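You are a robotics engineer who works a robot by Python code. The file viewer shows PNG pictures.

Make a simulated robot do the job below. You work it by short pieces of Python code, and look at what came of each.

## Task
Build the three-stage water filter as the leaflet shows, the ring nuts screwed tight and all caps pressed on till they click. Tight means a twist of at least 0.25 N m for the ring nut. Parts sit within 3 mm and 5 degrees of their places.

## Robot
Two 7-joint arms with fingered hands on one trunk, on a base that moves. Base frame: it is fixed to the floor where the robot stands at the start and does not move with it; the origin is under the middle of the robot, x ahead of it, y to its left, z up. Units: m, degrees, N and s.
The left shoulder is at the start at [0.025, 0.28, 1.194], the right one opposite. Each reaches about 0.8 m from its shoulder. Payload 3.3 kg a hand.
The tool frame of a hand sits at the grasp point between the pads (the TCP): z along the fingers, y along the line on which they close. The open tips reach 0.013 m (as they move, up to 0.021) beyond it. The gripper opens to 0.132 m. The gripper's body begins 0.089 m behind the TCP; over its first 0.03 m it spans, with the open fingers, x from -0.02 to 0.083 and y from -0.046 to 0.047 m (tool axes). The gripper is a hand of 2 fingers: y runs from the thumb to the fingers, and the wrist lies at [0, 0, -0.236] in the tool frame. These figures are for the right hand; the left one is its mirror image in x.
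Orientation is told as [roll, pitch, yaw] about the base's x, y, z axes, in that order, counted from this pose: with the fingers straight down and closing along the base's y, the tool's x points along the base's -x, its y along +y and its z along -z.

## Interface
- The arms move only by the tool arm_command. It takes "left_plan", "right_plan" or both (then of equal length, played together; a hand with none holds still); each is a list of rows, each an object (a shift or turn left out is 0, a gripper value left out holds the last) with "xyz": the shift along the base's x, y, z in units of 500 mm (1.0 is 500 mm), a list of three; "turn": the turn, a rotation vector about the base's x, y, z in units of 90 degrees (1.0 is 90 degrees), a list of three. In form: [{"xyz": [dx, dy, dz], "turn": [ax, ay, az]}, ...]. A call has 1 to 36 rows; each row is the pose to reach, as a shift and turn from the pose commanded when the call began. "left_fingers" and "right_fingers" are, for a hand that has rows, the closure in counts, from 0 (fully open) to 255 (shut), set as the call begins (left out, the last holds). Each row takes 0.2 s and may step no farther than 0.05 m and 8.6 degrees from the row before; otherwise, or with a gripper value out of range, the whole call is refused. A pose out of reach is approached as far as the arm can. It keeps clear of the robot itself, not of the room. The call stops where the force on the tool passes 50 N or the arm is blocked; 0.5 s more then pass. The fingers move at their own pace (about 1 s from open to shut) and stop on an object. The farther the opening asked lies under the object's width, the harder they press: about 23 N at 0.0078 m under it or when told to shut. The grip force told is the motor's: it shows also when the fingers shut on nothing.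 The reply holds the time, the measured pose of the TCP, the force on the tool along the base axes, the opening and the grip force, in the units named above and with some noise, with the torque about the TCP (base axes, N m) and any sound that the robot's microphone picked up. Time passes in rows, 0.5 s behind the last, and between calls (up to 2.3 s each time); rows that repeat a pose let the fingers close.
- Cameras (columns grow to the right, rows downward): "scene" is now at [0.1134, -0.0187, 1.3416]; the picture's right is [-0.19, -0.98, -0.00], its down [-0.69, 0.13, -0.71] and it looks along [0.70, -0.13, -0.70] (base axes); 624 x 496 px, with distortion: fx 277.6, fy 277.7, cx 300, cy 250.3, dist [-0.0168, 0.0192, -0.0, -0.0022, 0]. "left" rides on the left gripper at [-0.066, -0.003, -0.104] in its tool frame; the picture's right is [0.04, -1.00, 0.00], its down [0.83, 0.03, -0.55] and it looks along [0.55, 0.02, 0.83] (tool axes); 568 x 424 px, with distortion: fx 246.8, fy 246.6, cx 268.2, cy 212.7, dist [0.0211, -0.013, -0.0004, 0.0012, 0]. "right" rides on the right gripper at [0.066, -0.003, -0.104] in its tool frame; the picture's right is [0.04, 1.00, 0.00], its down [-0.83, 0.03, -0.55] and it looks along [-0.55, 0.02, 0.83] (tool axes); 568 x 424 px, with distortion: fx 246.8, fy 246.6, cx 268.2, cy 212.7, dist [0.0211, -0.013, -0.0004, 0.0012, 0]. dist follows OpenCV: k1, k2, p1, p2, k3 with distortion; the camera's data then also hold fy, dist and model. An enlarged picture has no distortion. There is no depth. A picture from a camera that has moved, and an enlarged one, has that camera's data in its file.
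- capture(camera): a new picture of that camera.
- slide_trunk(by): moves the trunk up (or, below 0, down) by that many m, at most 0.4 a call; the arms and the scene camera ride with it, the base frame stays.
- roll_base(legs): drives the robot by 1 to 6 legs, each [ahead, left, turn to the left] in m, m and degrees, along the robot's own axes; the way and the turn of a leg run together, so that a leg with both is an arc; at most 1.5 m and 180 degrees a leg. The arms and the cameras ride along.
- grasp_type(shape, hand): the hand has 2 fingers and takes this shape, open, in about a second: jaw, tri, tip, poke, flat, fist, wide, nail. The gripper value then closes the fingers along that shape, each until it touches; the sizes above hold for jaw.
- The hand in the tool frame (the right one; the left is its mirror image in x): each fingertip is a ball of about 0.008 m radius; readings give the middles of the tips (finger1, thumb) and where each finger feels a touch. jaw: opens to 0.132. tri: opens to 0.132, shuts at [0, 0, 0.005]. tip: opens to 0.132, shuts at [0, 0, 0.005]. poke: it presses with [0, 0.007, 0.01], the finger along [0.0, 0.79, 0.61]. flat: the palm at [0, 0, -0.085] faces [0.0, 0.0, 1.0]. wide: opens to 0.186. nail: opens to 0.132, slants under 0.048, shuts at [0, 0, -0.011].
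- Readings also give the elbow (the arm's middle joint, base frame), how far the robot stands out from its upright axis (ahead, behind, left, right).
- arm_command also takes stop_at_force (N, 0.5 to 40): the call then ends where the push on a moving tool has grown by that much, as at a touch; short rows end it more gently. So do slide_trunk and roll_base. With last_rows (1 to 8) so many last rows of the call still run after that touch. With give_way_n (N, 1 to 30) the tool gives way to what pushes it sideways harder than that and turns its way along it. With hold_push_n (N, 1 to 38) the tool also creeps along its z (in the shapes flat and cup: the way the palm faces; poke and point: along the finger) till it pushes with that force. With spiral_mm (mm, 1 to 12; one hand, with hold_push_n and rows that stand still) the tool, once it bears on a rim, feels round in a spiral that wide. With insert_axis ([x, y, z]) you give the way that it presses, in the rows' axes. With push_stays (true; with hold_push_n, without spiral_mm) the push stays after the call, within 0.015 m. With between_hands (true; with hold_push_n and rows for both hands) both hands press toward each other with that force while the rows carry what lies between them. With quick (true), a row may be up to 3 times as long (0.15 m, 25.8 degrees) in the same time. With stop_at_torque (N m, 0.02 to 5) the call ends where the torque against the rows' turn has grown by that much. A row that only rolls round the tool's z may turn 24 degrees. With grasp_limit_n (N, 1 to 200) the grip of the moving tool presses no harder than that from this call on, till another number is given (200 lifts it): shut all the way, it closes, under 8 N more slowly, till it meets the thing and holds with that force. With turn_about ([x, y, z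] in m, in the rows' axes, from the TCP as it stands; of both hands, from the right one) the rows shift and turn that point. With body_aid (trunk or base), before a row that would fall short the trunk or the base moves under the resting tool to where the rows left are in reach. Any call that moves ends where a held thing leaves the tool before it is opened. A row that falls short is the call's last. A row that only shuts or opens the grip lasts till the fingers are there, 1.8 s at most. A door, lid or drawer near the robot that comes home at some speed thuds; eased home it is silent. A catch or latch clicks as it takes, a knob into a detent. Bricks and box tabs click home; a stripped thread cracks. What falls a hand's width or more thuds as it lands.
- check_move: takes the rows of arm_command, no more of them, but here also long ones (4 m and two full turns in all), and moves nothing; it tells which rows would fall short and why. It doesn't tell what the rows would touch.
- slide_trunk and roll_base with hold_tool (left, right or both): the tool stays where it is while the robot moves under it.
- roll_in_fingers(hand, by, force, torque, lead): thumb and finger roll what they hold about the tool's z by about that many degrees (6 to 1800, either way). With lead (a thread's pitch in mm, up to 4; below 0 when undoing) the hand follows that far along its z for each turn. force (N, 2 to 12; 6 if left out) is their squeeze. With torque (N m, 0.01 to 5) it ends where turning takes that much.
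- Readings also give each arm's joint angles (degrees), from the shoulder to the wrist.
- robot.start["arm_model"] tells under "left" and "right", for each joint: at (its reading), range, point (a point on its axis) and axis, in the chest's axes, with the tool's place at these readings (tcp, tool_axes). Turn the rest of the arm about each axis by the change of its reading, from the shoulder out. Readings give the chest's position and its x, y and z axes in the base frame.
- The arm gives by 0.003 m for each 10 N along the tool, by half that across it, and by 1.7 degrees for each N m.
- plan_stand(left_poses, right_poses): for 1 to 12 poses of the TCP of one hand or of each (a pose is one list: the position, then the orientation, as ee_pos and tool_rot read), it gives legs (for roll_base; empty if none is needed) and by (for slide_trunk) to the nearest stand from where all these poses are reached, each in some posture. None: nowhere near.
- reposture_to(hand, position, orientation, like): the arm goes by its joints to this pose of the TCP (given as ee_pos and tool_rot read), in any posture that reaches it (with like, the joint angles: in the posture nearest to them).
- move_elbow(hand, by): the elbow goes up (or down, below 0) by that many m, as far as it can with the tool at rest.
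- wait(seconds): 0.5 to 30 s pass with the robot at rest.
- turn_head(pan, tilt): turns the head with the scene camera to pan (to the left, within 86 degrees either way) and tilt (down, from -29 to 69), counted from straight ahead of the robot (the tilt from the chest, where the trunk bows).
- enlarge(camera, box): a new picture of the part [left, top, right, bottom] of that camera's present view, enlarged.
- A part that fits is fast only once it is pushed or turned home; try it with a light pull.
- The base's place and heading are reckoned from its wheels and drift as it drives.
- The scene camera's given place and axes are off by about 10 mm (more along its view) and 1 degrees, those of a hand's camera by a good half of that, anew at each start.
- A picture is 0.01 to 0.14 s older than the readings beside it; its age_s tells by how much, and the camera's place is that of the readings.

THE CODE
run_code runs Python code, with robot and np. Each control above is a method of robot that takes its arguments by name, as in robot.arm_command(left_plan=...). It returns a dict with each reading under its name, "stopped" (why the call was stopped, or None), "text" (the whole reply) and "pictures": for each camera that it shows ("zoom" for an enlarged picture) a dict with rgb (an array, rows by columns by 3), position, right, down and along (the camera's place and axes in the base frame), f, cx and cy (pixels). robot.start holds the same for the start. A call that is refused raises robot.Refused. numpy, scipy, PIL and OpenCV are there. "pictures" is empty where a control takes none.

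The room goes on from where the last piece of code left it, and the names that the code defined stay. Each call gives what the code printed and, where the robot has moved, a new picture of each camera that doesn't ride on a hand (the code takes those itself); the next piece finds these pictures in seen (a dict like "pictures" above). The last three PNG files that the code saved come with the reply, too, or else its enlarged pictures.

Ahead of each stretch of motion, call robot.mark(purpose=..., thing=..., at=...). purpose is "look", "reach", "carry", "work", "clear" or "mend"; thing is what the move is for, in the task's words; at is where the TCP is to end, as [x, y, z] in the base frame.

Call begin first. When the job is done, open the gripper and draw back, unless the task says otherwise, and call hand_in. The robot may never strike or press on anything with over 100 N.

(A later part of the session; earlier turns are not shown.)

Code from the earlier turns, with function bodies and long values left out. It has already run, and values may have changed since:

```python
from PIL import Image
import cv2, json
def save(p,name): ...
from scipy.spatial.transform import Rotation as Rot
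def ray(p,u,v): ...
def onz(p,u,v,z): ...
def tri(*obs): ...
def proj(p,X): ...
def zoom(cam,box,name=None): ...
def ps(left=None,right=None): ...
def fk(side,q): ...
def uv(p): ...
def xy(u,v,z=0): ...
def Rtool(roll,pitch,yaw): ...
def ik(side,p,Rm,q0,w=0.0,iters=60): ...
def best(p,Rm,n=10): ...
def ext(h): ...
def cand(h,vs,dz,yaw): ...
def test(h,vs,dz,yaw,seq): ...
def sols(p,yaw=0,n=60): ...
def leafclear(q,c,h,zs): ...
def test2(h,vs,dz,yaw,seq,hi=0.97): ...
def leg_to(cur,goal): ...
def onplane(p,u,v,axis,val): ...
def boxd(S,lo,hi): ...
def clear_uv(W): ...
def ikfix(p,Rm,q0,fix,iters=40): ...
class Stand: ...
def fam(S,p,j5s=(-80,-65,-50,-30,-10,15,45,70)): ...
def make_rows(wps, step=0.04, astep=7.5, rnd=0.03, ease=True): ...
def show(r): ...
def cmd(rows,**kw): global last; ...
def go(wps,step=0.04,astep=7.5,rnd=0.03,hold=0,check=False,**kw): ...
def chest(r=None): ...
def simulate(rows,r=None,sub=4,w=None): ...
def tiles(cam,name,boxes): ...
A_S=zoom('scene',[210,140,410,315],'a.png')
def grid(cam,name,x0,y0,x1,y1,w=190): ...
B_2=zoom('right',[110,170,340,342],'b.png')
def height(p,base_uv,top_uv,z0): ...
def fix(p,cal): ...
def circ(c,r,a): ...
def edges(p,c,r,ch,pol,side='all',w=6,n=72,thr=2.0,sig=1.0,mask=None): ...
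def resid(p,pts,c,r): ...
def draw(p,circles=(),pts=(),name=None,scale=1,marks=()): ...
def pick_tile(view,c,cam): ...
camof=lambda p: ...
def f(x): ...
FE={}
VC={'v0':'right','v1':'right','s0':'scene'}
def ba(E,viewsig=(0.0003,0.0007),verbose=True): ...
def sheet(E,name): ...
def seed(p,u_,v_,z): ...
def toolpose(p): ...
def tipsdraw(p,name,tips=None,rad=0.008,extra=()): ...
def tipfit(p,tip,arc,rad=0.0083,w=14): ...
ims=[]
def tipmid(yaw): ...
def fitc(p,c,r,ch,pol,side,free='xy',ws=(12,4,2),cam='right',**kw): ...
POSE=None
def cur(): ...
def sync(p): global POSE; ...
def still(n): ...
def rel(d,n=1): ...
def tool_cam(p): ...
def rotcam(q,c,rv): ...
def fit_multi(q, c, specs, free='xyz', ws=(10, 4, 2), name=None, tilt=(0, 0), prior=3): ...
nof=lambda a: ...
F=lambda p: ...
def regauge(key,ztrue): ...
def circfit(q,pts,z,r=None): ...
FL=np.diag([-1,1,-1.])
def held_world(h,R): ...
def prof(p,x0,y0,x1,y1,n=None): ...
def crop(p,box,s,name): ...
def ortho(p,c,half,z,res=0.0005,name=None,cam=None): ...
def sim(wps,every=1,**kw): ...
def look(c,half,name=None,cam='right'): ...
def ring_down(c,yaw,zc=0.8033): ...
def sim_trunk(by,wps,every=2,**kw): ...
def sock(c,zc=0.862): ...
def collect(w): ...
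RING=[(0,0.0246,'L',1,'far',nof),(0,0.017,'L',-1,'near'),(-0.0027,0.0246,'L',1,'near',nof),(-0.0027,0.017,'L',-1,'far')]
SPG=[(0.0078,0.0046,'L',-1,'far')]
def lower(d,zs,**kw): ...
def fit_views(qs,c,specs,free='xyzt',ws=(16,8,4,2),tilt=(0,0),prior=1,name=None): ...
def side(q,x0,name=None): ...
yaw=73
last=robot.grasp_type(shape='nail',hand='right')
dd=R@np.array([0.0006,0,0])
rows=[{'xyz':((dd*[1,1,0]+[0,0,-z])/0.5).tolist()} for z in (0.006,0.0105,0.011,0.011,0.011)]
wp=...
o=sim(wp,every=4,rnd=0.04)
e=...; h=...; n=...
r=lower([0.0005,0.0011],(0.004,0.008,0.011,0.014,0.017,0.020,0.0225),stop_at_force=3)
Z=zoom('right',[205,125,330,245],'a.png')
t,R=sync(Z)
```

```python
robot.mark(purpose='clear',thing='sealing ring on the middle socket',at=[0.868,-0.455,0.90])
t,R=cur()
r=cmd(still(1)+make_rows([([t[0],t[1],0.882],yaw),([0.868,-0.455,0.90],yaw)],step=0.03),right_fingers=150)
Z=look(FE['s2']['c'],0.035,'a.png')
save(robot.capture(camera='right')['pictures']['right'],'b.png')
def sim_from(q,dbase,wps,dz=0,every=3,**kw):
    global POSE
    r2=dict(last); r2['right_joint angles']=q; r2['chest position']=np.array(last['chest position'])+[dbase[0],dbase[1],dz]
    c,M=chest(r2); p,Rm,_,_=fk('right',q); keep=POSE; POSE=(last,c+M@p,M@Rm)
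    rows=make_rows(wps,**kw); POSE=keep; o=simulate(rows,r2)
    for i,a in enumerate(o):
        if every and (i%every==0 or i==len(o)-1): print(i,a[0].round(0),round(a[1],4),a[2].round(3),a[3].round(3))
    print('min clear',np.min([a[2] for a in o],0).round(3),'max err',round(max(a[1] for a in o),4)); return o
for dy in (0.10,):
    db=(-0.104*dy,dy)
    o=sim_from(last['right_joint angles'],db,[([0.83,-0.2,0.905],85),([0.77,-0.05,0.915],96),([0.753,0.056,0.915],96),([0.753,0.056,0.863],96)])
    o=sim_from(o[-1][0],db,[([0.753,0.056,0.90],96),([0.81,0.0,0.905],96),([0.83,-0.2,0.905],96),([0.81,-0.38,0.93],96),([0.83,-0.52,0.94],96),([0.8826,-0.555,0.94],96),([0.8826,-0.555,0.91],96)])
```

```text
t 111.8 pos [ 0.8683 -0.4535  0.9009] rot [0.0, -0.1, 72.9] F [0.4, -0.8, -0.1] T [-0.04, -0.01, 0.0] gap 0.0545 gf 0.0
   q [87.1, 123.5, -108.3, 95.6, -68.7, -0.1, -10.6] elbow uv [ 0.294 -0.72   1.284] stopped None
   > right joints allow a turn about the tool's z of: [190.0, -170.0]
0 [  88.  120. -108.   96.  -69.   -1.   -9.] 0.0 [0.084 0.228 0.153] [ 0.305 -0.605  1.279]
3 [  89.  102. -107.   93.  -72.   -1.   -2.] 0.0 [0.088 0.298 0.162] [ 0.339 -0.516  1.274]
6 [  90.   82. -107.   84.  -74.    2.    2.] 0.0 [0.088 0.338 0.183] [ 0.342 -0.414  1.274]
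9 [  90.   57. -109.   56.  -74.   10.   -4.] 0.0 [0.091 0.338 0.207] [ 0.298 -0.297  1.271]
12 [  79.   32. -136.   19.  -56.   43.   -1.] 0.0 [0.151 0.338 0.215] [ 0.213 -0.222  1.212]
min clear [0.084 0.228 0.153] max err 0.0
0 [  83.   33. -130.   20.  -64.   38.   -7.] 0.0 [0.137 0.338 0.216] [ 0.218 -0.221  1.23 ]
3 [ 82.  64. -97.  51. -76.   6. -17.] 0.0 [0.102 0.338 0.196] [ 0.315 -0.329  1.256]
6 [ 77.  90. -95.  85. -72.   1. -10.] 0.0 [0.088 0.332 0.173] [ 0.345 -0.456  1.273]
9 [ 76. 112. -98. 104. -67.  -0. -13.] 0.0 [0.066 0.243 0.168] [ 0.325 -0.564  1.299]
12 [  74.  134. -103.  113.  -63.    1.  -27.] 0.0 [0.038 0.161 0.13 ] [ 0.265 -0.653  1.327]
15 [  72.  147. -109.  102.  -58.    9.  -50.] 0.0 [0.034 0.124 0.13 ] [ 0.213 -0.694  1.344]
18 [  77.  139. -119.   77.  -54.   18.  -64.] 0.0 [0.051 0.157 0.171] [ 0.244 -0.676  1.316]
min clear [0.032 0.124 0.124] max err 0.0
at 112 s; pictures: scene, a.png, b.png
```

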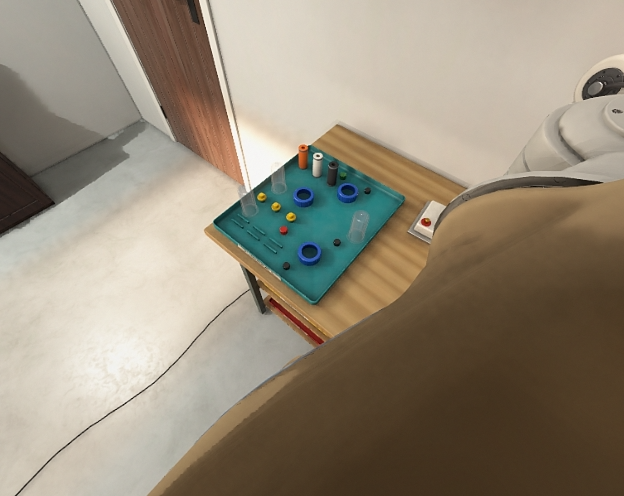

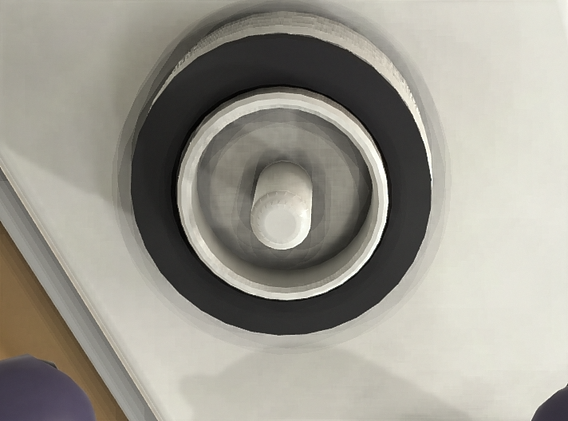

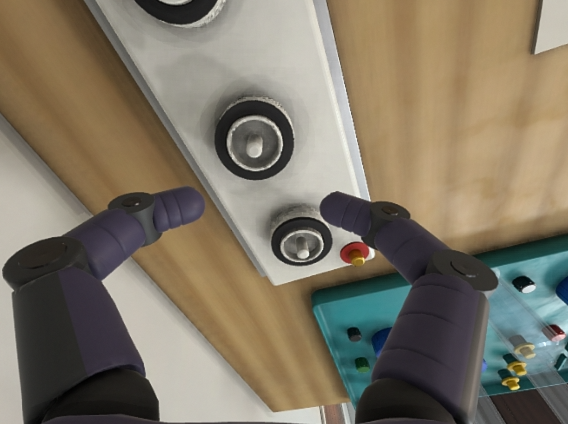

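```python
robot.mark(purpose='reach',thing='orange cartridge',at=[0.753,0.056,0.863])
last=robot.grasp_type(shape='jaw',hand='right')
last=robot.roll_base(legs=[[0.11,0.009,0]]); show(last); print(last['robot x, y, heading'],last['chest position'])
def fitf(k,half=0.035,ws=(20,6,2),name=None,cam='right',c=None):
    fe=FE[k]; c=fe['c'] if c is None else c; p=look(c,half,cam=cam)
    x,e,n=fit_multi(F(p),c,[(0,fe['r'],fe['ch'],fe['pol'],fe['side'])],'xy',ws=ws,name=name); return x[:3],e,n
for k in ('s1','rd'):
    x,e,n=fitf(k,name=k+'.png'); print(k,x,(x-FE[k]['c'])*1000,e,n)
for k in ('nutA','nutB','nutC'):
    x,e,n=fitf(k,0.05,cam='scene'); print(k,x,(x-FE[k]['c'])*1000,e,n)
save(robot.capture(camera='right')['pictures']['right'],'b.png')
```

```text
t 114.6 pos [ 0.8579 -0.343   0.8999] rot [0.0, 0.0, 72.9] F [0.1, 0.5, 0.2] T [-0.03, 0.0, -0.01] gap 0.1317 gf 0.0
   q [87.1, 123.5, -108.3, 95.6, -68.7, -0.1, -10.6] elbow uv [ 0.293 -0.606  1.283] stopped None
[0.2111, -0.3861, 90.6] [0.2107, -0.3784, 1.2814]
s1 [ 0.8572 -0.383   0.8608] [-0.2366 -2.319   0.    ] 0.3464924347811052 25
rd [ 0.813  -0.3435  0.8403] [ 0.0792 -2.4977  0.    ] 0.17900288842581832 33
nutA [ 0.7642 -0.1195  0.8279] [ 0.2115 -1.0419  0.    ] 0.22713157422765554 72
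nutB [ 0.6623 -0.0404  0.8279] [ 0.5493 -0.8445  0.    ] 0.17677311155784106 72
nutC [ 0.5383 -0.1841  0.8279] [ 0.2293 -0.5155  0.    ] 0.21754859160468132 72
at 115 s; pictures: scene, s1.png, rd.png, b.png
```

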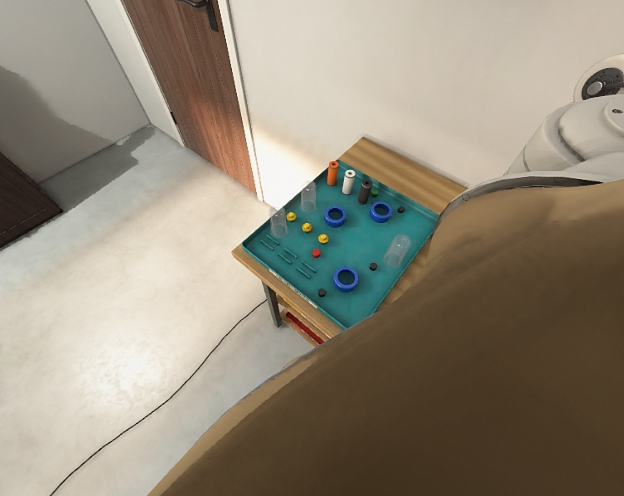

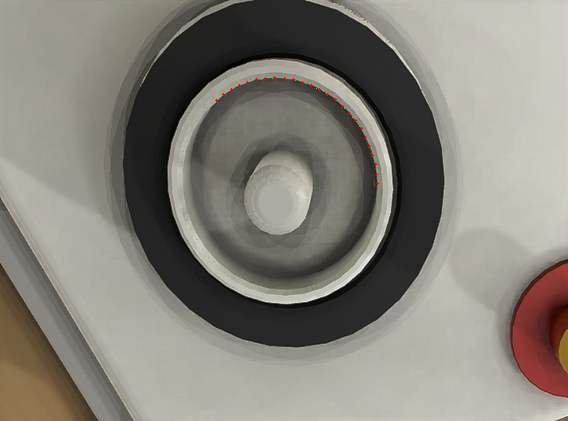

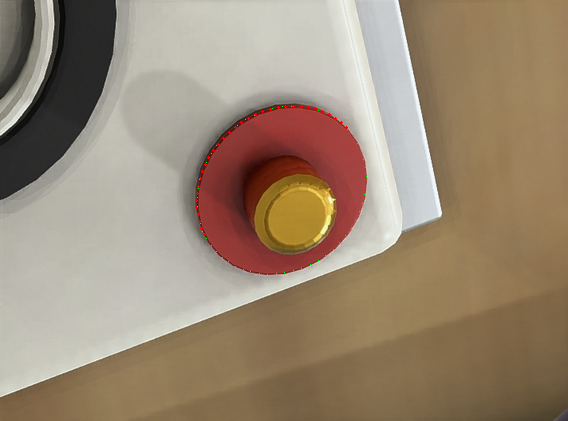

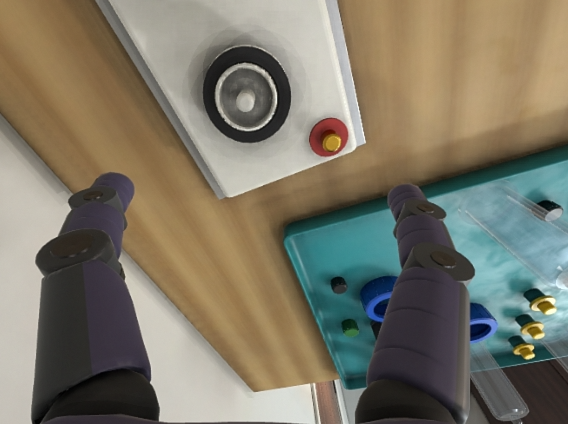

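```python
CT={}
for k,c,ch in (('orange',[0.754,0.056,0.88],'RG'),('white',[0.759,0.0,0.88],'R'),('black',[0.764,-0.055,0.88],'G')):
    c=np.array(c); ps_=[pick_tile(v,c,VC[v]) for v in ('s0','v1')]
    ims=[draw(F(p),[(c,0.014),(c,0.005),(c-[0,0,0.0757],0.014)]) for p in ps_]
    CT[k]=ps_
Zs=look([0.759,0.0,0.85],0.08,'b.png',cam='scene')
print(tri((F(A_S),294,51),(F(B_2),350,395)),tri((F(A_S),334,75),(F(B_2),267,355)),tri((F(A_S),376,99),(F(B_2),173,309)))
Image.fromarray(np.hstack([cv2.resize(im,(568,421)) for im in ims])).save('a.png')
```

```text
Traceback (most recent call last):
  File "code93", line 5, in <module>
    ims=[draw(F(p),[(c,0.014),(c,0.005),(c-[0,0,0.0757],0.014)]) for p in ps_]
              ~^^^
  File "code48", line 2, in <lambda>
    F=lambda p:fix(p,CAL[camof(p)])
                         ~~~~~^^^
  File "code31", line 55, in <lambda>
    camof=lambda p:'scene' if p['rgb'].shape[1]==624 else 'right'
                              ~^^^^^^^
TypeError: 'NoneType' object is not subscriptable
at 115 s; pictures: none, as the robot has not moved
```

```python
Zs=look([0.759,0.0,0.85],0.08,'b.png',cam='scene')
T3=[tri((F(A_S),294,51),(F(B_2),350,395)),tri((F(A_S),334,75),(F(B_2),267,355)),tri((F(A_S),376,99),(F(B_2),173,309))]; print(T3)
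cs=[]
for c,e in T3: cs+=[(c,0.014),(c,0.005),(np.r_[c[:2],0.8043],0.014)]
Image.fromarray(np.hstack([cv2.resize(draw(F(p),cs),(800,600)) for p in (B_2,Zs)])).save('a.png')
```

```text
[(array([0.7685, 0.0692, 0.8688]), [0.0003, 0.0003]), (array([0.7671, 0.0069, 0.8748]), [0.0006, 0.0006]), (array([ 0.7699, -0.0503,  0.8771]), [0.0007, 0.0007])]
at 115 s; pictures: b.png, a.png
```

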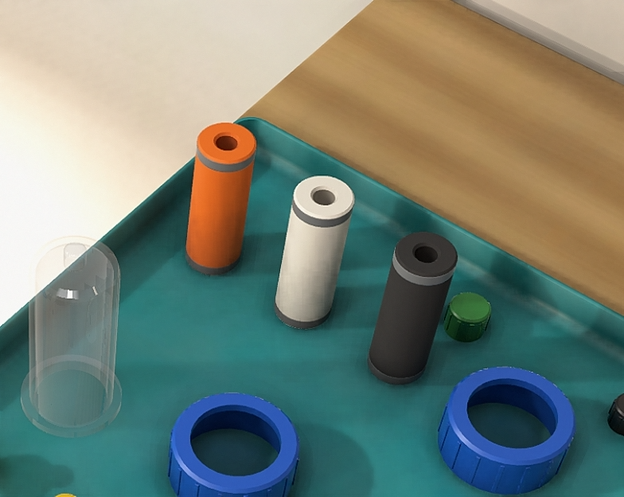

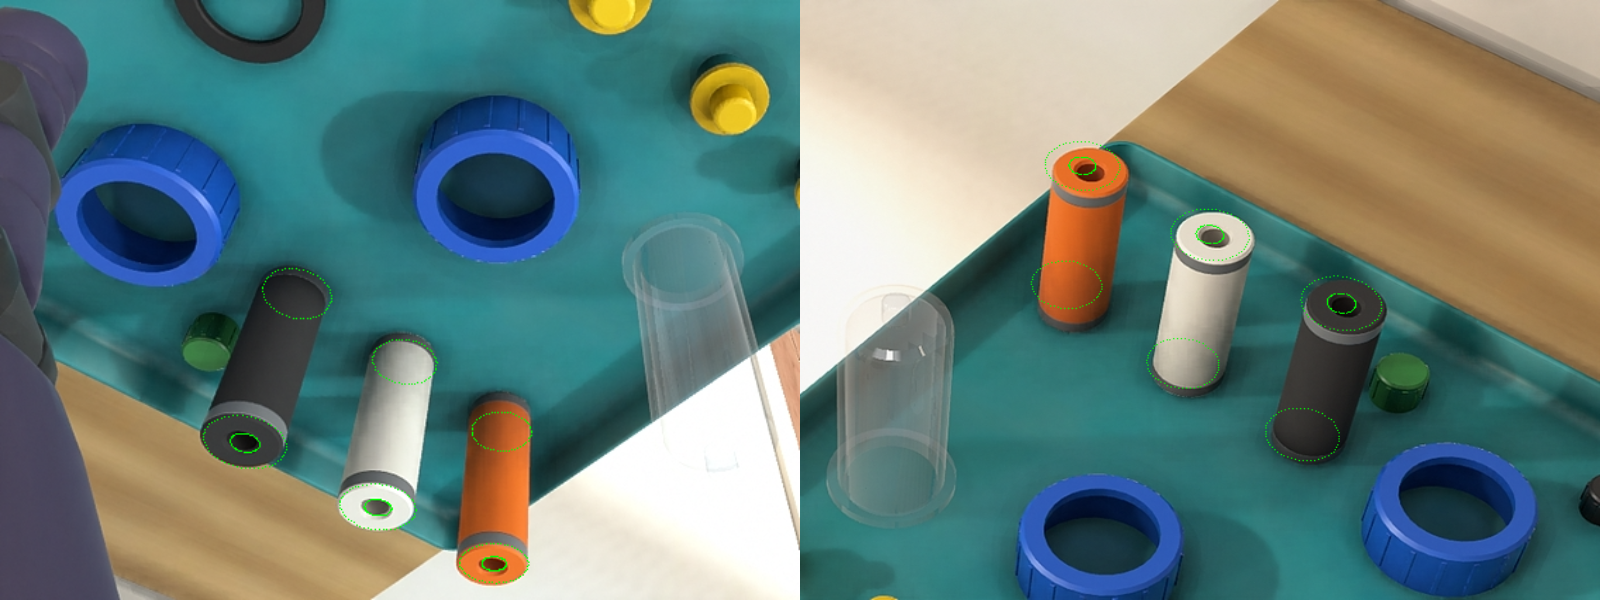

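```python
for fe in FE.values(): fe['c']=fe['c']+[0.0001,-0.002,0]
for top,foot in (((226,142),(212,274)),((322,196),(301,329)),((426,254),(396,384))):
    o,dr=ray(F(Zs),*foot); f=onz(F(Zs),*foot,0.8043); u_=dr[:2]/np.linalg.norm(dr[:2]); b=f[:2]+u_*0.0135
    o,dr=ray(F(Zs),*top); tt=((b-o[:2])@dr[:2])/(dr[:2]@dr[:2]); print(b,o+tt*dr)
for z in (0.878,0.882): print([onz(F(B_2),*a,z) for a in ((350,395),(267,355),(173,309))])
wp=[([0.83,-0.22,0.905],80),([0.775,-0.06,0.92],90),([0.757,0.03,0.92],96),([0.754,0.052,0.912],96)]
o=sim(wp,every=3,rnd=0.04)
```

```text
[0.7608 0.0574] [0.7599 0.0587 0.8775]
[0.765  0.0007] [0.7636 0.003  0.8784]
[ 0.7711 -0.0557] [ 0.7697 -0.0529  0.877 ]
[array([0.7573, 0.0583, 0.878 ]), array([0.763 , 0.0034, 0.878 ]), array([ 0.7682, -0.0516,  0.878 ])]
[array([0.7524, 0.0537, 0.882 ]), array([ 0.7579, -0.0001,  0.882 ]), array([ 0.763 , -0.0539,  0.882 ])]
0 [  88.  121. -108.   97.  -70.   -1.   -8.] 0.0 [0.085 0.234 0.153] [ 0.305 -0.596  1.279]
3 [  90.  104. -107.   96.  -73.   -2.    2.] 0.0 [0.088 0.297 0.162] [ 0.338 -0.516  1.273]
6 [  91.   85. -106.   88.  -75.    0.    7.] 0.0 [0.088 0.347 0.185] [ 0.345 -0.419  1.274]
9 [  91.   62. -107.   64.  -75.    7.   -1.] 0.0 [0.088 0.347 0.208] [ 0.312 -0.307  1.274]
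11 [  89.   46. -113.   39.  -73.   18.  -10.] 0.0 [0.101 0.347 0.218] [ 0.264 -0.243  1.263]
12 min clear [0.085 0.234 0.153] every row is in reach
at 115 s; pictures: scene
```

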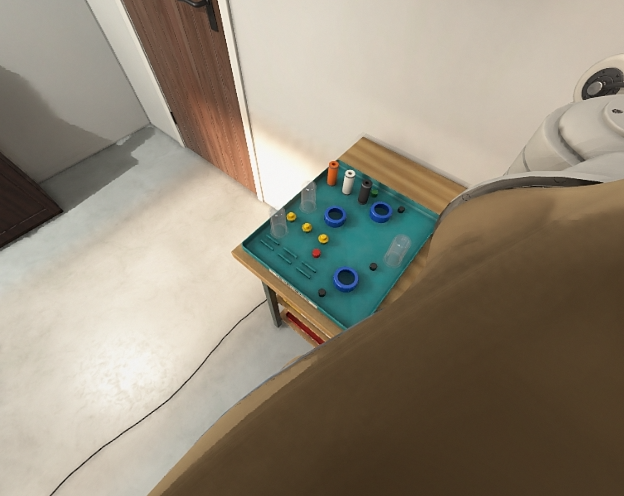

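```python
CART={'orange':np.array([0.759,0.057,0.8785]),'white':np.array([0.7635,0.002,0.8785]),'black':np.array([0.769,-0.0535,0.8785])}
wp=[([0.83,-0.22,0.905],80),([0.778,-0.06,0.92],90),([0.76,0.04,0.918],96),([0.758,0.055,0.903],96)]
r=go(wp,check=True,rnd=0.04,right_fingers=165); print(r['right_fingertips'])
c=CART['orange']; Z=look(c-[0,0,0.03],0.05); t,R=cur()
draw(F(Z),[(c,0.0135),(c,0.005),(np.r_[c[:2],0.8043],0.0135)],name='a.png')
save(robot.capture(camera='right')['pictures']['right'],'b.png'); print(t)
```

```text
t 118.0 pos [0.7585 0.0533 0.9054] rot [0.0, -0.2, 95.9] F [0.3, -0.5, 0.3] T [0.0, 0.01, 0.03] gap 0.0472 gf 0.1
   q [86.7, 44.3, -112.8, 34.8, -72.0, 19.0, -11.4] elbow uv [ 0.254 -0.239  1.258] stopped None
   > right joints allow a turn about the tool's z of: [200.0, -180.0]
[[0.0, 0.0313, 0.0049], [0.0002, -0.0318, 0.0039]]
[0.7584 0.0531 0.9032]
at 118 s; pictures: scene, a.png, b.png
```

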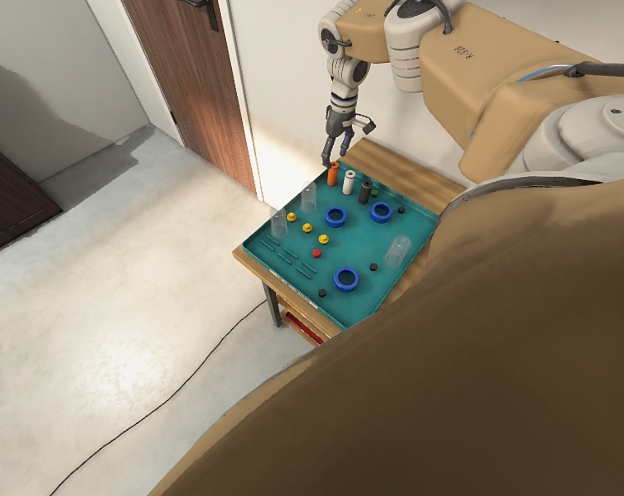

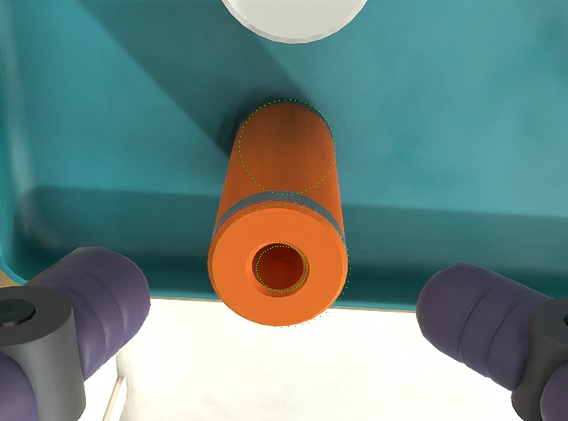

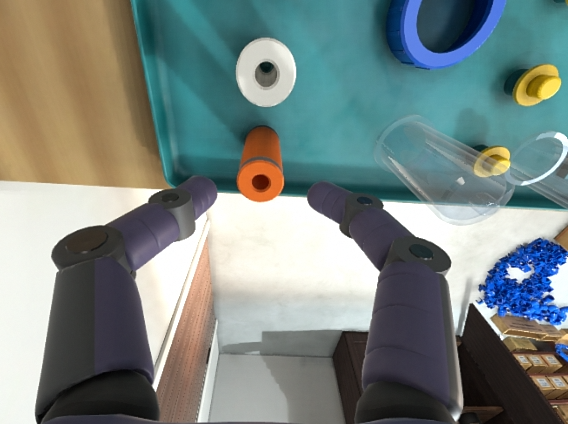

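```python
def cartfit(Z,c,ch,pol,name=None):
    top,e,n=fit_multi(F(Z),c,[(-0.0007,0.0135,ch,pol,'far')],'xy',ws=(12,4,2),name=name)
    foot,e2,n2=fit_multi(F(Z),np.r_[top[:2],0.8043],[(0.0,0.0135,'G',1,'near',None)],'xy',ws=(6,3,2))
    print('top',top[:3],round(e,2),n,'foot',foot[:3],round(e2,2),n2); return top[:3]
c=cartfit(Z,CART['orange'],'B',1,'a.png')
print(fit_multi(F(Z),c,[(-0.0007,0.0135,'B',1,'far')],'xyz',ws=(4,2)))
Zw=look(CART['white'],0.03,'b.png')
print(fit_multi(F(Zw),CART['white'],[(-0.0007,0.0135,'R',-1,'all')],'xyz',ws=(14,4,2)))
print(fit_multi(F(Zw),CART['white'],[(-0.0007,0.0135,'R',-1,'all')],'xy',ws=(14,4,2)))
```

```text
top [0.76   0.0574 0.8785] 0.23 31 foot [0.7598 0.0565 0.8043] 0.19 22
(array([0.7599, 0.0582, 0.8773, 0.    , 0.    ]), 0.2664872384580681, 31)
(array([0.7645, 0.0012, 0.8826, 0.    , 0.    ]), 0.1321532503829964, 72)
(array([0.764 , 0.0017, 0.8785, 0.    , 0.    ]), 0.5725900040012104, 51)
at 118 s; pictures: a.png, b.png
```

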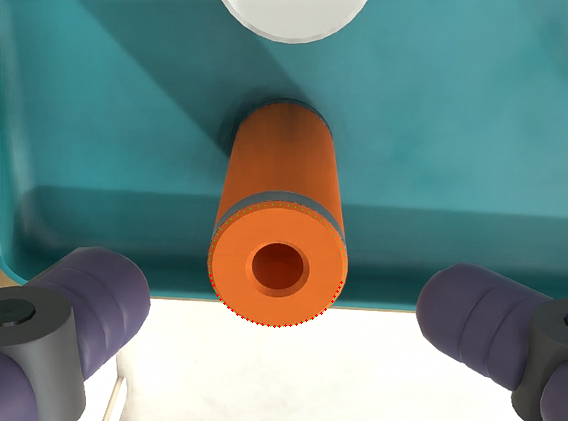

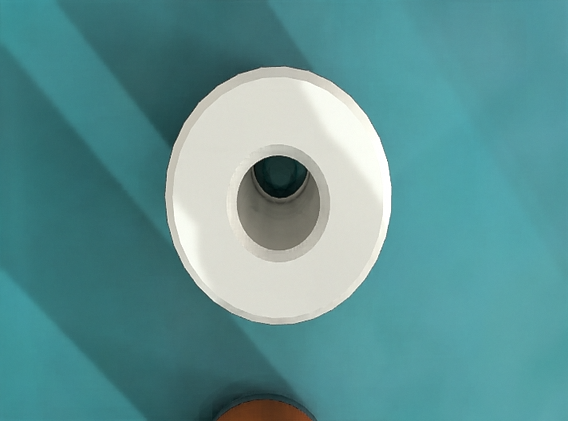

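```python
def grip(n,rows=2):
    r=cmd(still(rows),right_fingers=255,grasp_limit_n=n); print(r['right_fingertips']); return r
r=go([([0.760,0.0567,0.885],96),([0.760,0.0567,0.864],96)],step=0.02,rnd=0.005,check=True)
r=grip(18,1)
Z=look([0.76,0.0567,0.85],0.045); t,R=cur(); print(t)
draw(F(Z),[(np.array([0.76,0.0567,0.879]),0.0138),(np.array([0.76,0.0567,0.8043]),0.0138)],name='a.png')
```

```text
t 119.1 pos [0.7596 0.0565 0.8645] rot [0.3, -0.1, 96.0] F [-0.1, 0.0, 0.3] T [0.0, 0.0, -0.02] gap 0.0472 gf 0.1
   q [79.7, 35.8, -125.4, 20.9, -62.8, 34.2, -9.1] elbow uv [ 0.224 -0.221  1.224] stopped None
   > right joints allow a turn about the tool's z of: [180.0, -180.0]
t 120.8 pos [0.7596 0.0569 0.8641] rot [0.2, -0.2, 95.9] F [0.3, 0.7, -0.2] T [0.05, 0.01, -0.01] gap 0.0254 gf 7.9
   q [79.6, 35.8, -125.3, 20.9, -62.7, 34.2, -9.1] elbow uv [ 0.223 -0.221  1.22 ] stopped None
   > right_mean force: [-0.17, 0.15, -0.01]
   > right_touch: [[-0.0024, 0.0142, 0.0043], [-0.0011, -0.0125, 0.0042]]
   > right joints allow a turn about the tool's z of: [180.0, -180.0]
[[-0.0006, 0.0193, 0.004], [0.0005, -0.019, 0.0046]]
[0.7603 0.0567 0.8637]
at 121 s; pictures: scene, a.png
```

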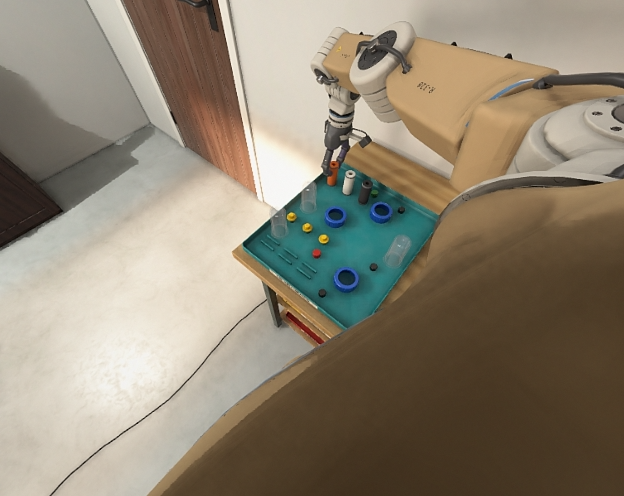

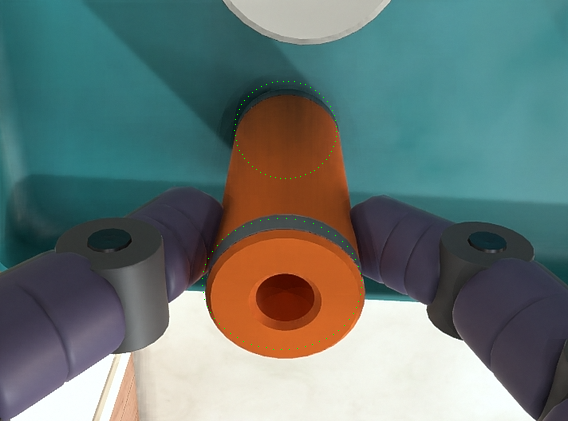

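```python
robot.mark(purpose='carry',thing='orange cartridge',at=[0.8826,-0.557,0.912])
r=go([([0.760,0.0567,0.895],96)],step=0.02)
LC=0.0747
def cart_in_hand(ch,pol,h0=(0.002,0,0.015,0,0),name='a.png',ws=(14,5,2),chb='G',polb=1):
    Z=zoom('right',[180,85,360,290]); sync(Z); q=tool_cam(Z)
    # top rim (far side), top hole (far side and near side), foot (near side)
    sp=[(-0.0008,0.0138,ch,pol,'far',lambda a:np.abs(np.sin(a))<0.85),(-LC+0.0008,0.0138,chb,polb,'near',lambda a:np.abs(np.sin(a))<0.9)]
    h,e,n=fit_multi(q,h0[:3],sp,'xyt',ws=ws,tilt=h0[3:],name=name,prior=1)
    foot=h[:3]+Rot.from_rotvec([h[3],h[4],0]).apply([0,0,-LC]); print('top',h[:3],'tilt',np.degrees(h[3:]),'foot',foot,round(e,2),n)
    return h,foot,Z
h,foot,Z=cart_in_hand('RG',-1)
```

```text
t 121.8 pos [0.7601 0.0594 0.8963] rot [-0.1, 0.4, 96.1] F [-0.3, 0.4, -0.7] T [0.0, 0.01, 0.0] gap 0.0238 gf 8.0
   q [84.6, 38.3, -119.7, 24.6, -70.3, 27.5, -13.2] elbow uv [ 0.233 -0.221  1.244] stopped None
   > right_touch: [[-0.0023, 0.014, 0.0051], [0.0, -0.0128, 0.0051]]
   > right joints allow a turn about the tool's z of: [190.0, -180.0]
top [0.0024 0.0008 0.015 ] tilt [-0.5455  0.5562] foot [ 0.0016  0.0001 -0.0597] 0.07 40
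at 122 s; pictures: scene, a.png
```

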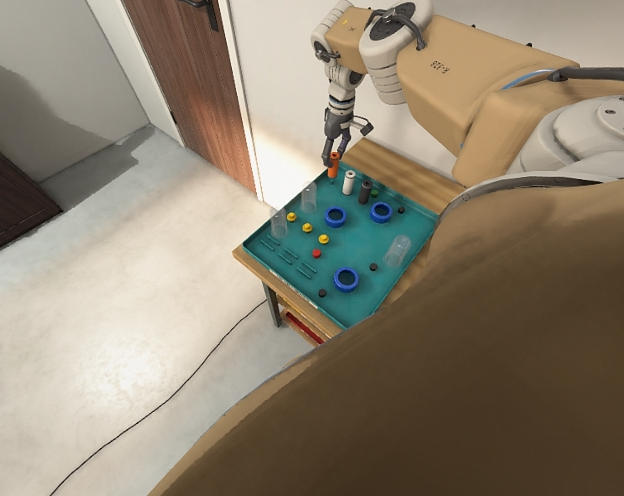

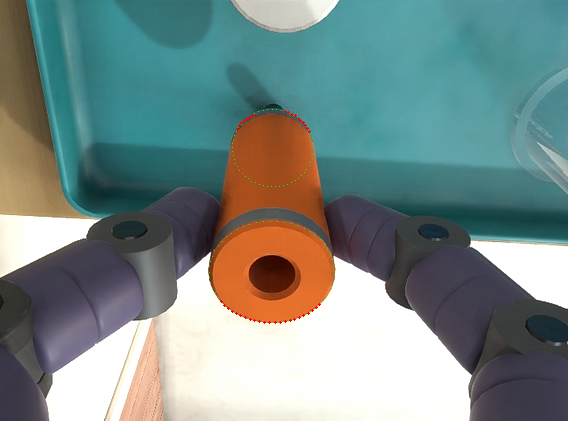

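```python
s3=FE['s3']['c']; off=Rtool(0,0,96)@FL@foot; T=s3-off; print(T)
wp=[([0.757,0.055,0.915],96),([0.715,0.025,0.915],96),([0.722,-0.07,0.915],96),([0.81,-0.19,0.918],96),([0.865,-0.34,0.942],96),([T[0],T[1]+0.02,0.944],96),([T[0],T[1],0.937],96)]
o=sim(wp,every=3,rnd=0.03)
```

```text
[ 0.8828 -0.559   0.9205]
0 [  87.   47. -107.   40.  -76.   13.  -11.] 0.0 [0.101 0.347 0.22 ] [ 0.265 -0.247  1.262]
3 [ 84.  73. -97.  90. -77.  -2.  12.] 0.0 [0.092 0.347 0.198] [ 0.331 -0.359  1.268]
6 [ 83.  93. -97. 100. -75.  -2.   2.] 0.0 [0.084 0.336 0.178] [ 0.344 -0.459  1.278]
9 [ 82. 111. -98. 101. -74.   0. -15.] 0.0 [0.073 0.26  0.167] [ 0.325 -0.548  1.292]
12 [ 79. 126. -98.  97. -72.   5. -35.] 0.0 [0.056 0.198 0.171] [ 0.288 -0.616  1.309]
15 [  77.  138. -104.   89.  -67.   10.  -54.] 0.0 [0.044 0.16  0.177] [ 0.246 -0.661  1.322]
18 [  78.  142. -113.   74.  -63.   18.  -71.] 0.0 [0.048 0.154 0.173] [ 0.231 -0.674  1.321]
19 min clear [0.043 0.152 0.167] every row is in reach
at 122 s; pictures: scene
```

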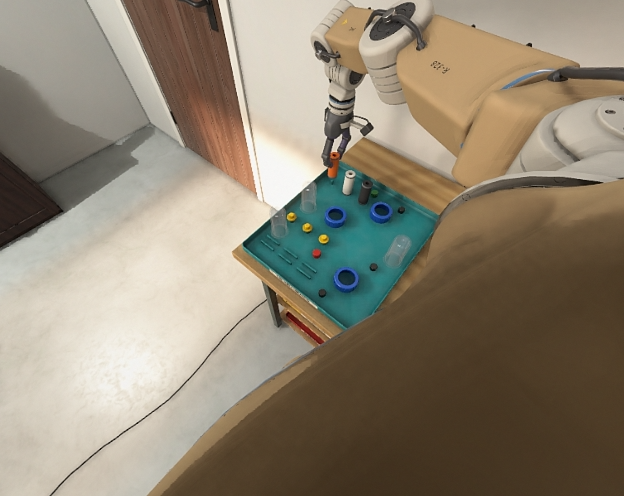

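```python
r=go(wp,rnd=0.03)
if r['stopped'] is None:
    h,foot,Z=cart_in_hand('RG',-1,h,chb='L',polb=1)
    t,R=cur(); print('tool',t,'foot',t+R@FL@foot)
    Z2=look(s3,0.032)
    draw(F(Z2),[(s3,0.0148),(s3,0.0167),(s3-[0,0,0.0045],0.0246)],name='b.png')
```

```text
t 126.9 pos [ 0.8807 -0.5592  0.9373] rot [0.1, -0.1, 96.0] F [-0.4, 0.1, -0.1] T [-0.01, 0.02, 0.01] gap 0.024 gf 8.2
   q [73.1, 141.1, -116.2, 77.3, -55.7, 21.0, -66.0] elbow uv [ 0.232 -0.668  1.334] stopped None
   > right_touch: [[-0.0016, 0.0142, 0.0048], [-0.0018, -0.0142, 0.0043]]
   > right joints allow a turn about the tool's z of: [250.0, -150.0]
top [0.0047 0.0006 0.015 ] tilt [-1.5318  6.7327] foot [-0.004  -0.0014 -0.0592] 0.28 32
tool [ 0.8808 -0.5592  0.9363] foot [ 0.8826 -0.5629  0.8772]
at 127 s; pictures: scene, a.png, b.png
```

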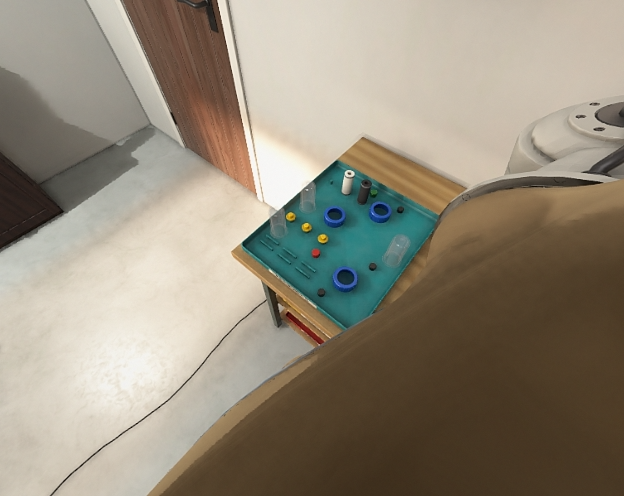

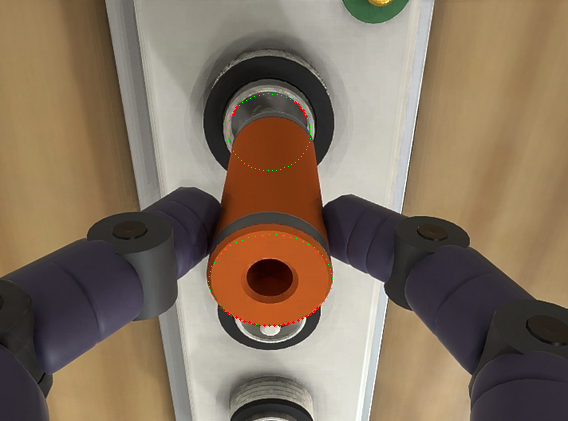

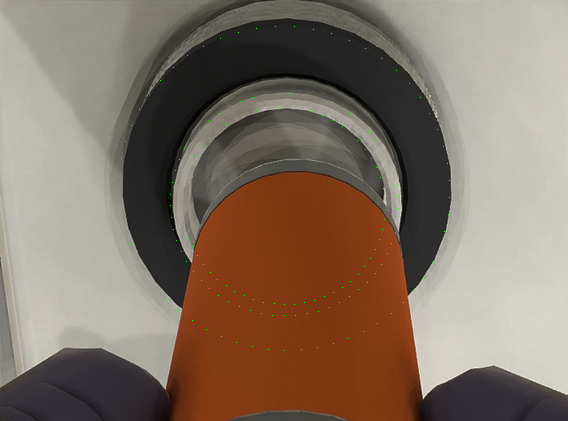

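```python
def cart_in_hand(ch,pol,h0,name='a.png',ws=(10,4,2),Z=None,band=None):
    if Z is None: Z=zoom('right',[180,85,360,290]); sync(Z)
    q=tool_cam(Z); band=band or (ch,pol)
    sp=[(-0.0008,0.0138,ch,pol,'far',lambda a:np.abs(np.sin(a))<0.85),(-LC+0.0052,0.0138,band[0],band[1],'near',lambda a:np.abs(np.sin(a))<0.93)]
    h,e,n=fit_multi(q,h0[:3],sp,'xyt',ws=ws,tilt=h0[3:],name=name,prior=1)
    foot=h[:3]+Rot.from_rotvec([h[3],h[4],0]).apply([0,0,-LC]); print('top',h[:3],'tilt',np.degrees(h[3:]),'foot',foot,round(e,2),n)
    return h,foot,Z
h,foot,Z=cart_in_hand('RG',-1,[0.003,0.0006,0.015,0,0]); t,R=cur(); print('foot',t+R@FL@foot)
def sockfit(k,name='b.png',half=0.032,specs=None):
    c=FE[k]['c']; Z2=look(c,half)
    sp=specs or [(0,0.0148,'L',1,'near',lambda a:True+0*a>0)]
    x,e,n=fit_multi(F(Z2),c,sp,'xy',ws=(10,4,2),name=name); print(k,x[:3],round(e,2),n); return x[:3],Z2
x,Z2=sockfit('s3')
x2,_=sockfit('s3','c.png',specs=[(-0.0075,0.0246,'L',1,'near')])
```

```text
top [0.0035 0.0003 0.015 ] tilt [-0.0544  0.7557] foot [ 0.0025  0.0002 -0.0597] 0.18 50
foot [ 0.8803 -0.5566  0.8767]
s3 [ 0.8821 -0.5572  0.8608] 0.42 30
s3 [ 0.8823 -0.5577  0.8608] 0.51 33
at 127 s; pictures: a.png, b.png, c.png
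```

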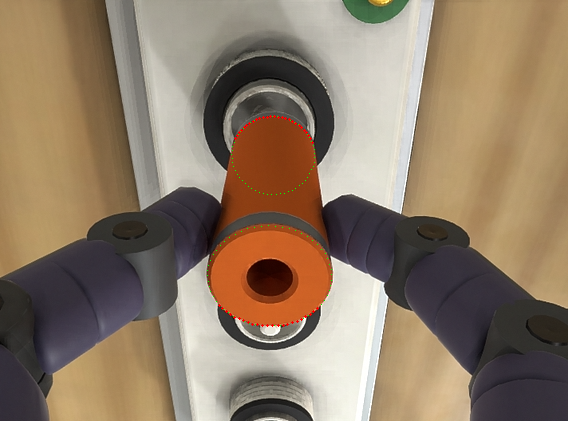

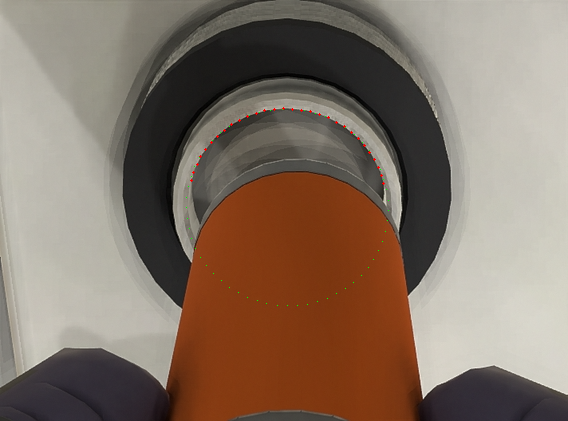

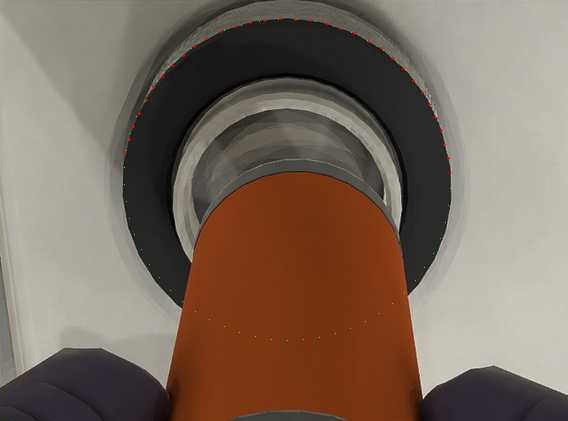

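```python
r=lower([0.0019,-0.0008],(0.002,0.006,0.010,0.014,0.018,0.022,0.025,0.028,0.031),stop_at_force=6)
h,foot,Z=cart_in_hand('RG',-1,h); t,R=cur(); print('tool',t,'foot',t+R@FL@foot)
Z2=look(s3,0.032,'b.png')
```

```text
t 129.3 pos [ 0.8839 -0.5591  0.9118] rot [0.1, -0.2, 96.0] F [-1.4, -0.1, 0.4] T [-0.02, 0.02, 0.02] gap 0.0234 gf 14.8
   q [77.0, 139.0, -120.9, 74.0, -53.4, 20.2, -66.6] elbow uv [ 0.24  -0.665  1.32 ] stopped stopped in row 9 (right hand): the force on the tool changed by as much as was asked; the commanded pose now lies on the row's line, as far along as the tool got
   > right_touch: [[-0.002, 0.0124, 0.0039], [-0.0022, -0.0119, 0.0039]]
   > right joints allow a turn about the tool's z of: [260.0, -140.0]
   > stopped in row 9 (right hand): the force on the tool changed by as much as was asked; the commanded pose now lies on the row's line, as far along as the tool got
top [0.015  0.0045 0.015 ] tilt [-3.6254 10.0264] foot [ 0.002  -0.0002 -0.0584] 0.08 27
tool [ 0.8831 -0.5595  0.9111] foot [ 0.883  -0.5573  0.8527]
at 129 s; pictures: scene, a.png, b.png
```

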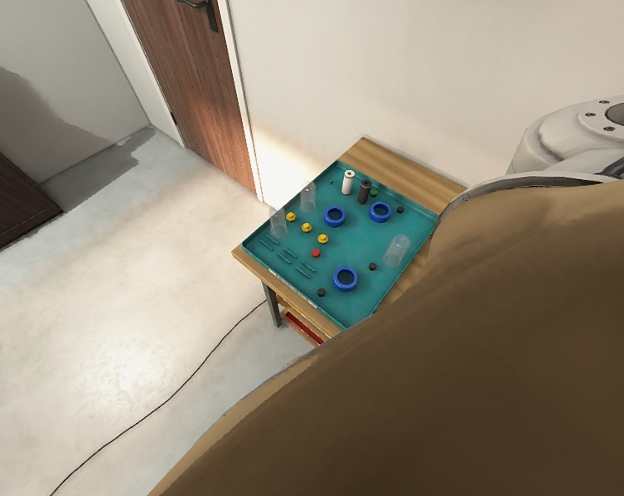

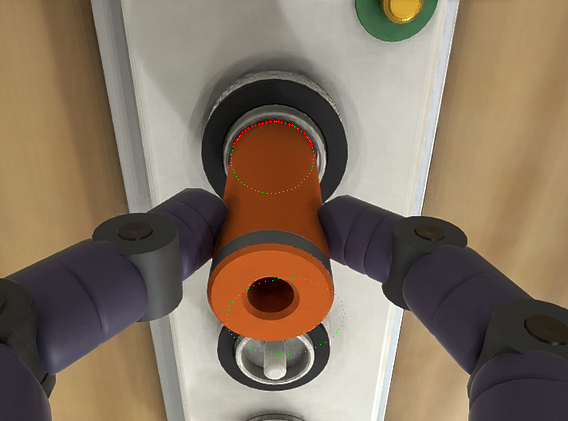

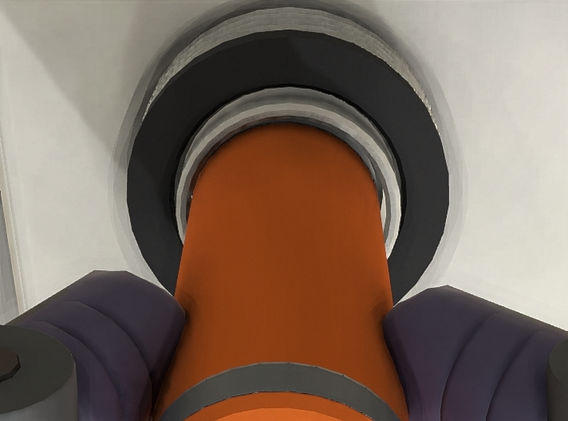

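```python
Zt=look(t+R@FL@np.array([0.005,0.0005,0.016]),0.02,'c.png'); 
x,e,n=fit_multi(F(Zt),t+R@FL@np.array([0.006,0.0005,0.015]),[(-0.0008,0.0138,'RG',-1,'far',lambda a:np.abs(np.sin(a-np.radians(96)))<0.9),(-0.0052,0.0138,'RG',1,'near',lambda a:np.abs(np.sin(a-np.radians(96)))<0.9)],'xyz',ws=(30,10,3),name='a.png'); print(x,e,n)
x,Z2=sockfit('s3')
```

```text
[ 0.882  -0.555   0.9301  0.      0.    ] 0.45855473266943025 52
s3 [ 0.8827 -0.5572  0.8608] 0.51 26
at 129 s; pictures: c.png, a.png, b.png
```

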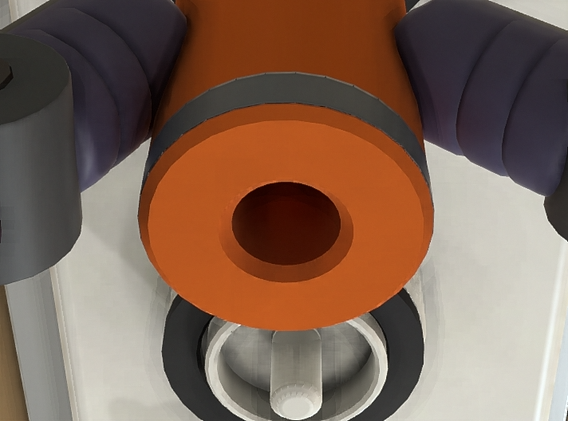

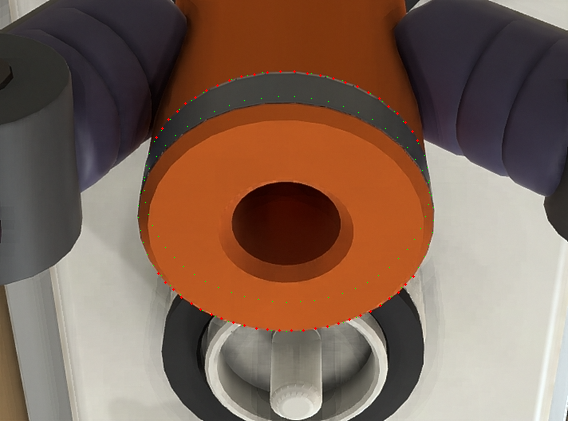

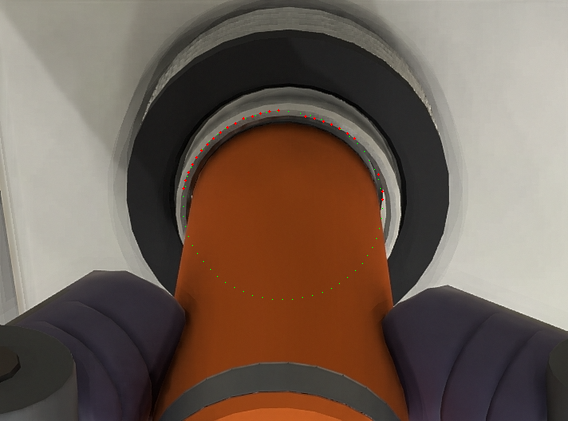

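```python
robot.mark(purpose='work',thing='orange cartridge',at=[0.8827,-0.5565,0.908])
t,R=cur()
rows=still(1)+make_rows([([0.8827,-0.5568,0.911],96)])*2
r=cmd(rows,right_fingers=190)
Zt=look([0.8827,-0.557,0.929],0.02); t,R=cur()
def topfit(Zt,c,ch='RG',pol=-1,yaw=96,free='xyz',name='a.png'):
    m=lambda a:np.abs(np.sin(a-np.radians(yaw)))<0.9
    x,e,n=fit_multi(F(Zt),c,[(-0.0008,0.0138,ch,pol,'far',m),(-0.0052,0.0138,ch,-pol,'near',m)],free,ws=(30,10,3),name=name); print('top',x[:3],round(e,2),n); return x[:3]
x=topfit(Zt,[0.8827,-0.557,0.929]); print(t,R.T@(x-t))
Z2=look(s3,0.032,'b.png')
```

```text
t 131.4 pos [ 0.8836 -0.5577  0.911 ] rot [0.1, -0.2, 96.0] F [-0.1, 0.0, 0.0] T [0.03, -0.02, 0.03] gap 0.0342 gf 0.0
   q [76.9, 139.1, -120.6, 74.9, -53.5, 19.7, -66.1] elbow uv [ 0.24  -0.665  1.32 ] stopped None
   > right joints allow a turn about the tool's z of: [260.0, -140.0]
top [ 0.8824 -0.559   0.9304] 0.29 52
[ 0.8822 -0.5575  0.9107] [ 0.0014 -0.0001 -0.0198]
at 131 s; pictures: scene, a.png, b.png
```

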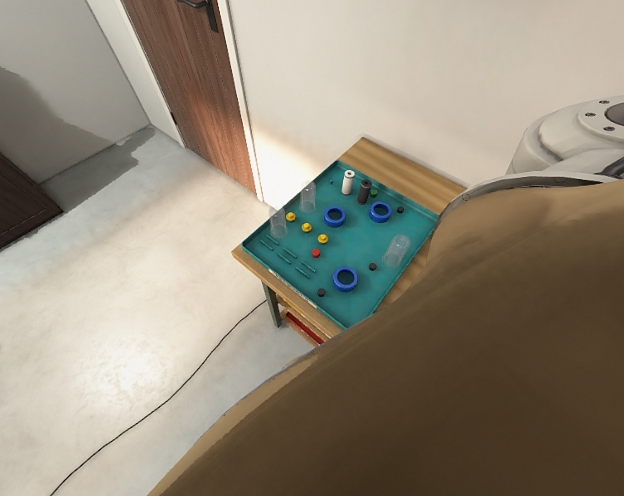

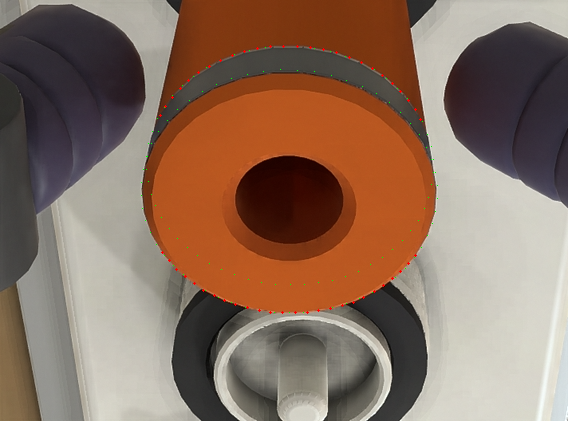

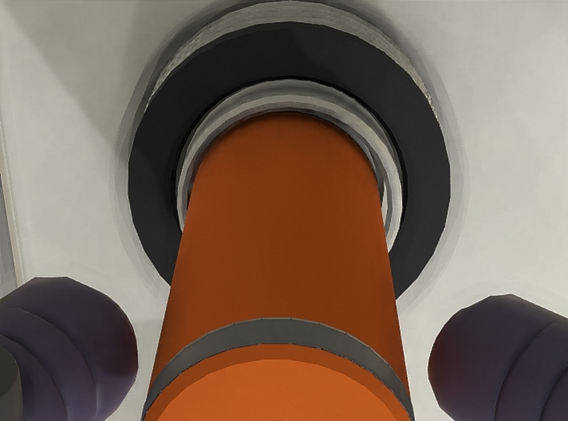

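```python
r=grip(22,2)
r=cmd(still(6),hold_push_n=14)
Zt=look([0.8827,-0.557,0.929],0.02); t,R=cur(); x=topfit(Zt,[0.8827,-0.557,0.929]); print(t,R.T@(x-t))
Z2=look(s3,0.032,'b.png')
```

```text
t 132.6 pos [ 0.884  -0.5574  0.9101] rot [0.1, -0.2, 96.0] F [-0.4, 0.4, -0.1] T [0.01, 0.02, 0.02] gap 0.0243 gf 22.1
   q [77.0, 139.0, -120.7, 74.6, -53.4, 19.8, -66.2] elbow uv [ 0.24  -0.665  1.32 ] stopped None
   > right_mean force: [-0.18, 0.06, -0.03]
   > right_touch: [[-0.0005, 0.0135, 0.0052], [0.0007, -0.0137, 0.0045]]
   > right joints allow a turn about the tool's z of: [260.0, -140.0]
[[0.0004, 0.0179, 0.004], [0.0, -0.019, 0.0038]]
t 133.9 pos [ 0.8822 -0.5575  0.9076] rot [0.1, -0.2, 96.0] F [-0.6, 1.0, 13.5] T [-0.02, 0.03, 0.03] gap 0.0254 gf 22.5
   q [77.8, 138.3, -121.7, 73.4, -53.0, 20.1, -66.5] elbow uv [ 0.241 -0.665  1.314] stopped None
   > right_mean force: [-0.73, 0.32, 11.04]
   > right_touch: [[-0.0011, 0.014, 0.0041], [0.0012, -0.0132, 0.0033]]
   > right joints allow a turn about the tool's z of: [260.0, -140.0]
top [ 0.8832 -0.5577  0.9303] 0.35 52
[ 0.8832 -0.5563  0.9072] [ 0.0014  0.0002 -0.0232]
at 134 s; pictures: scene, a.png, b.png
```

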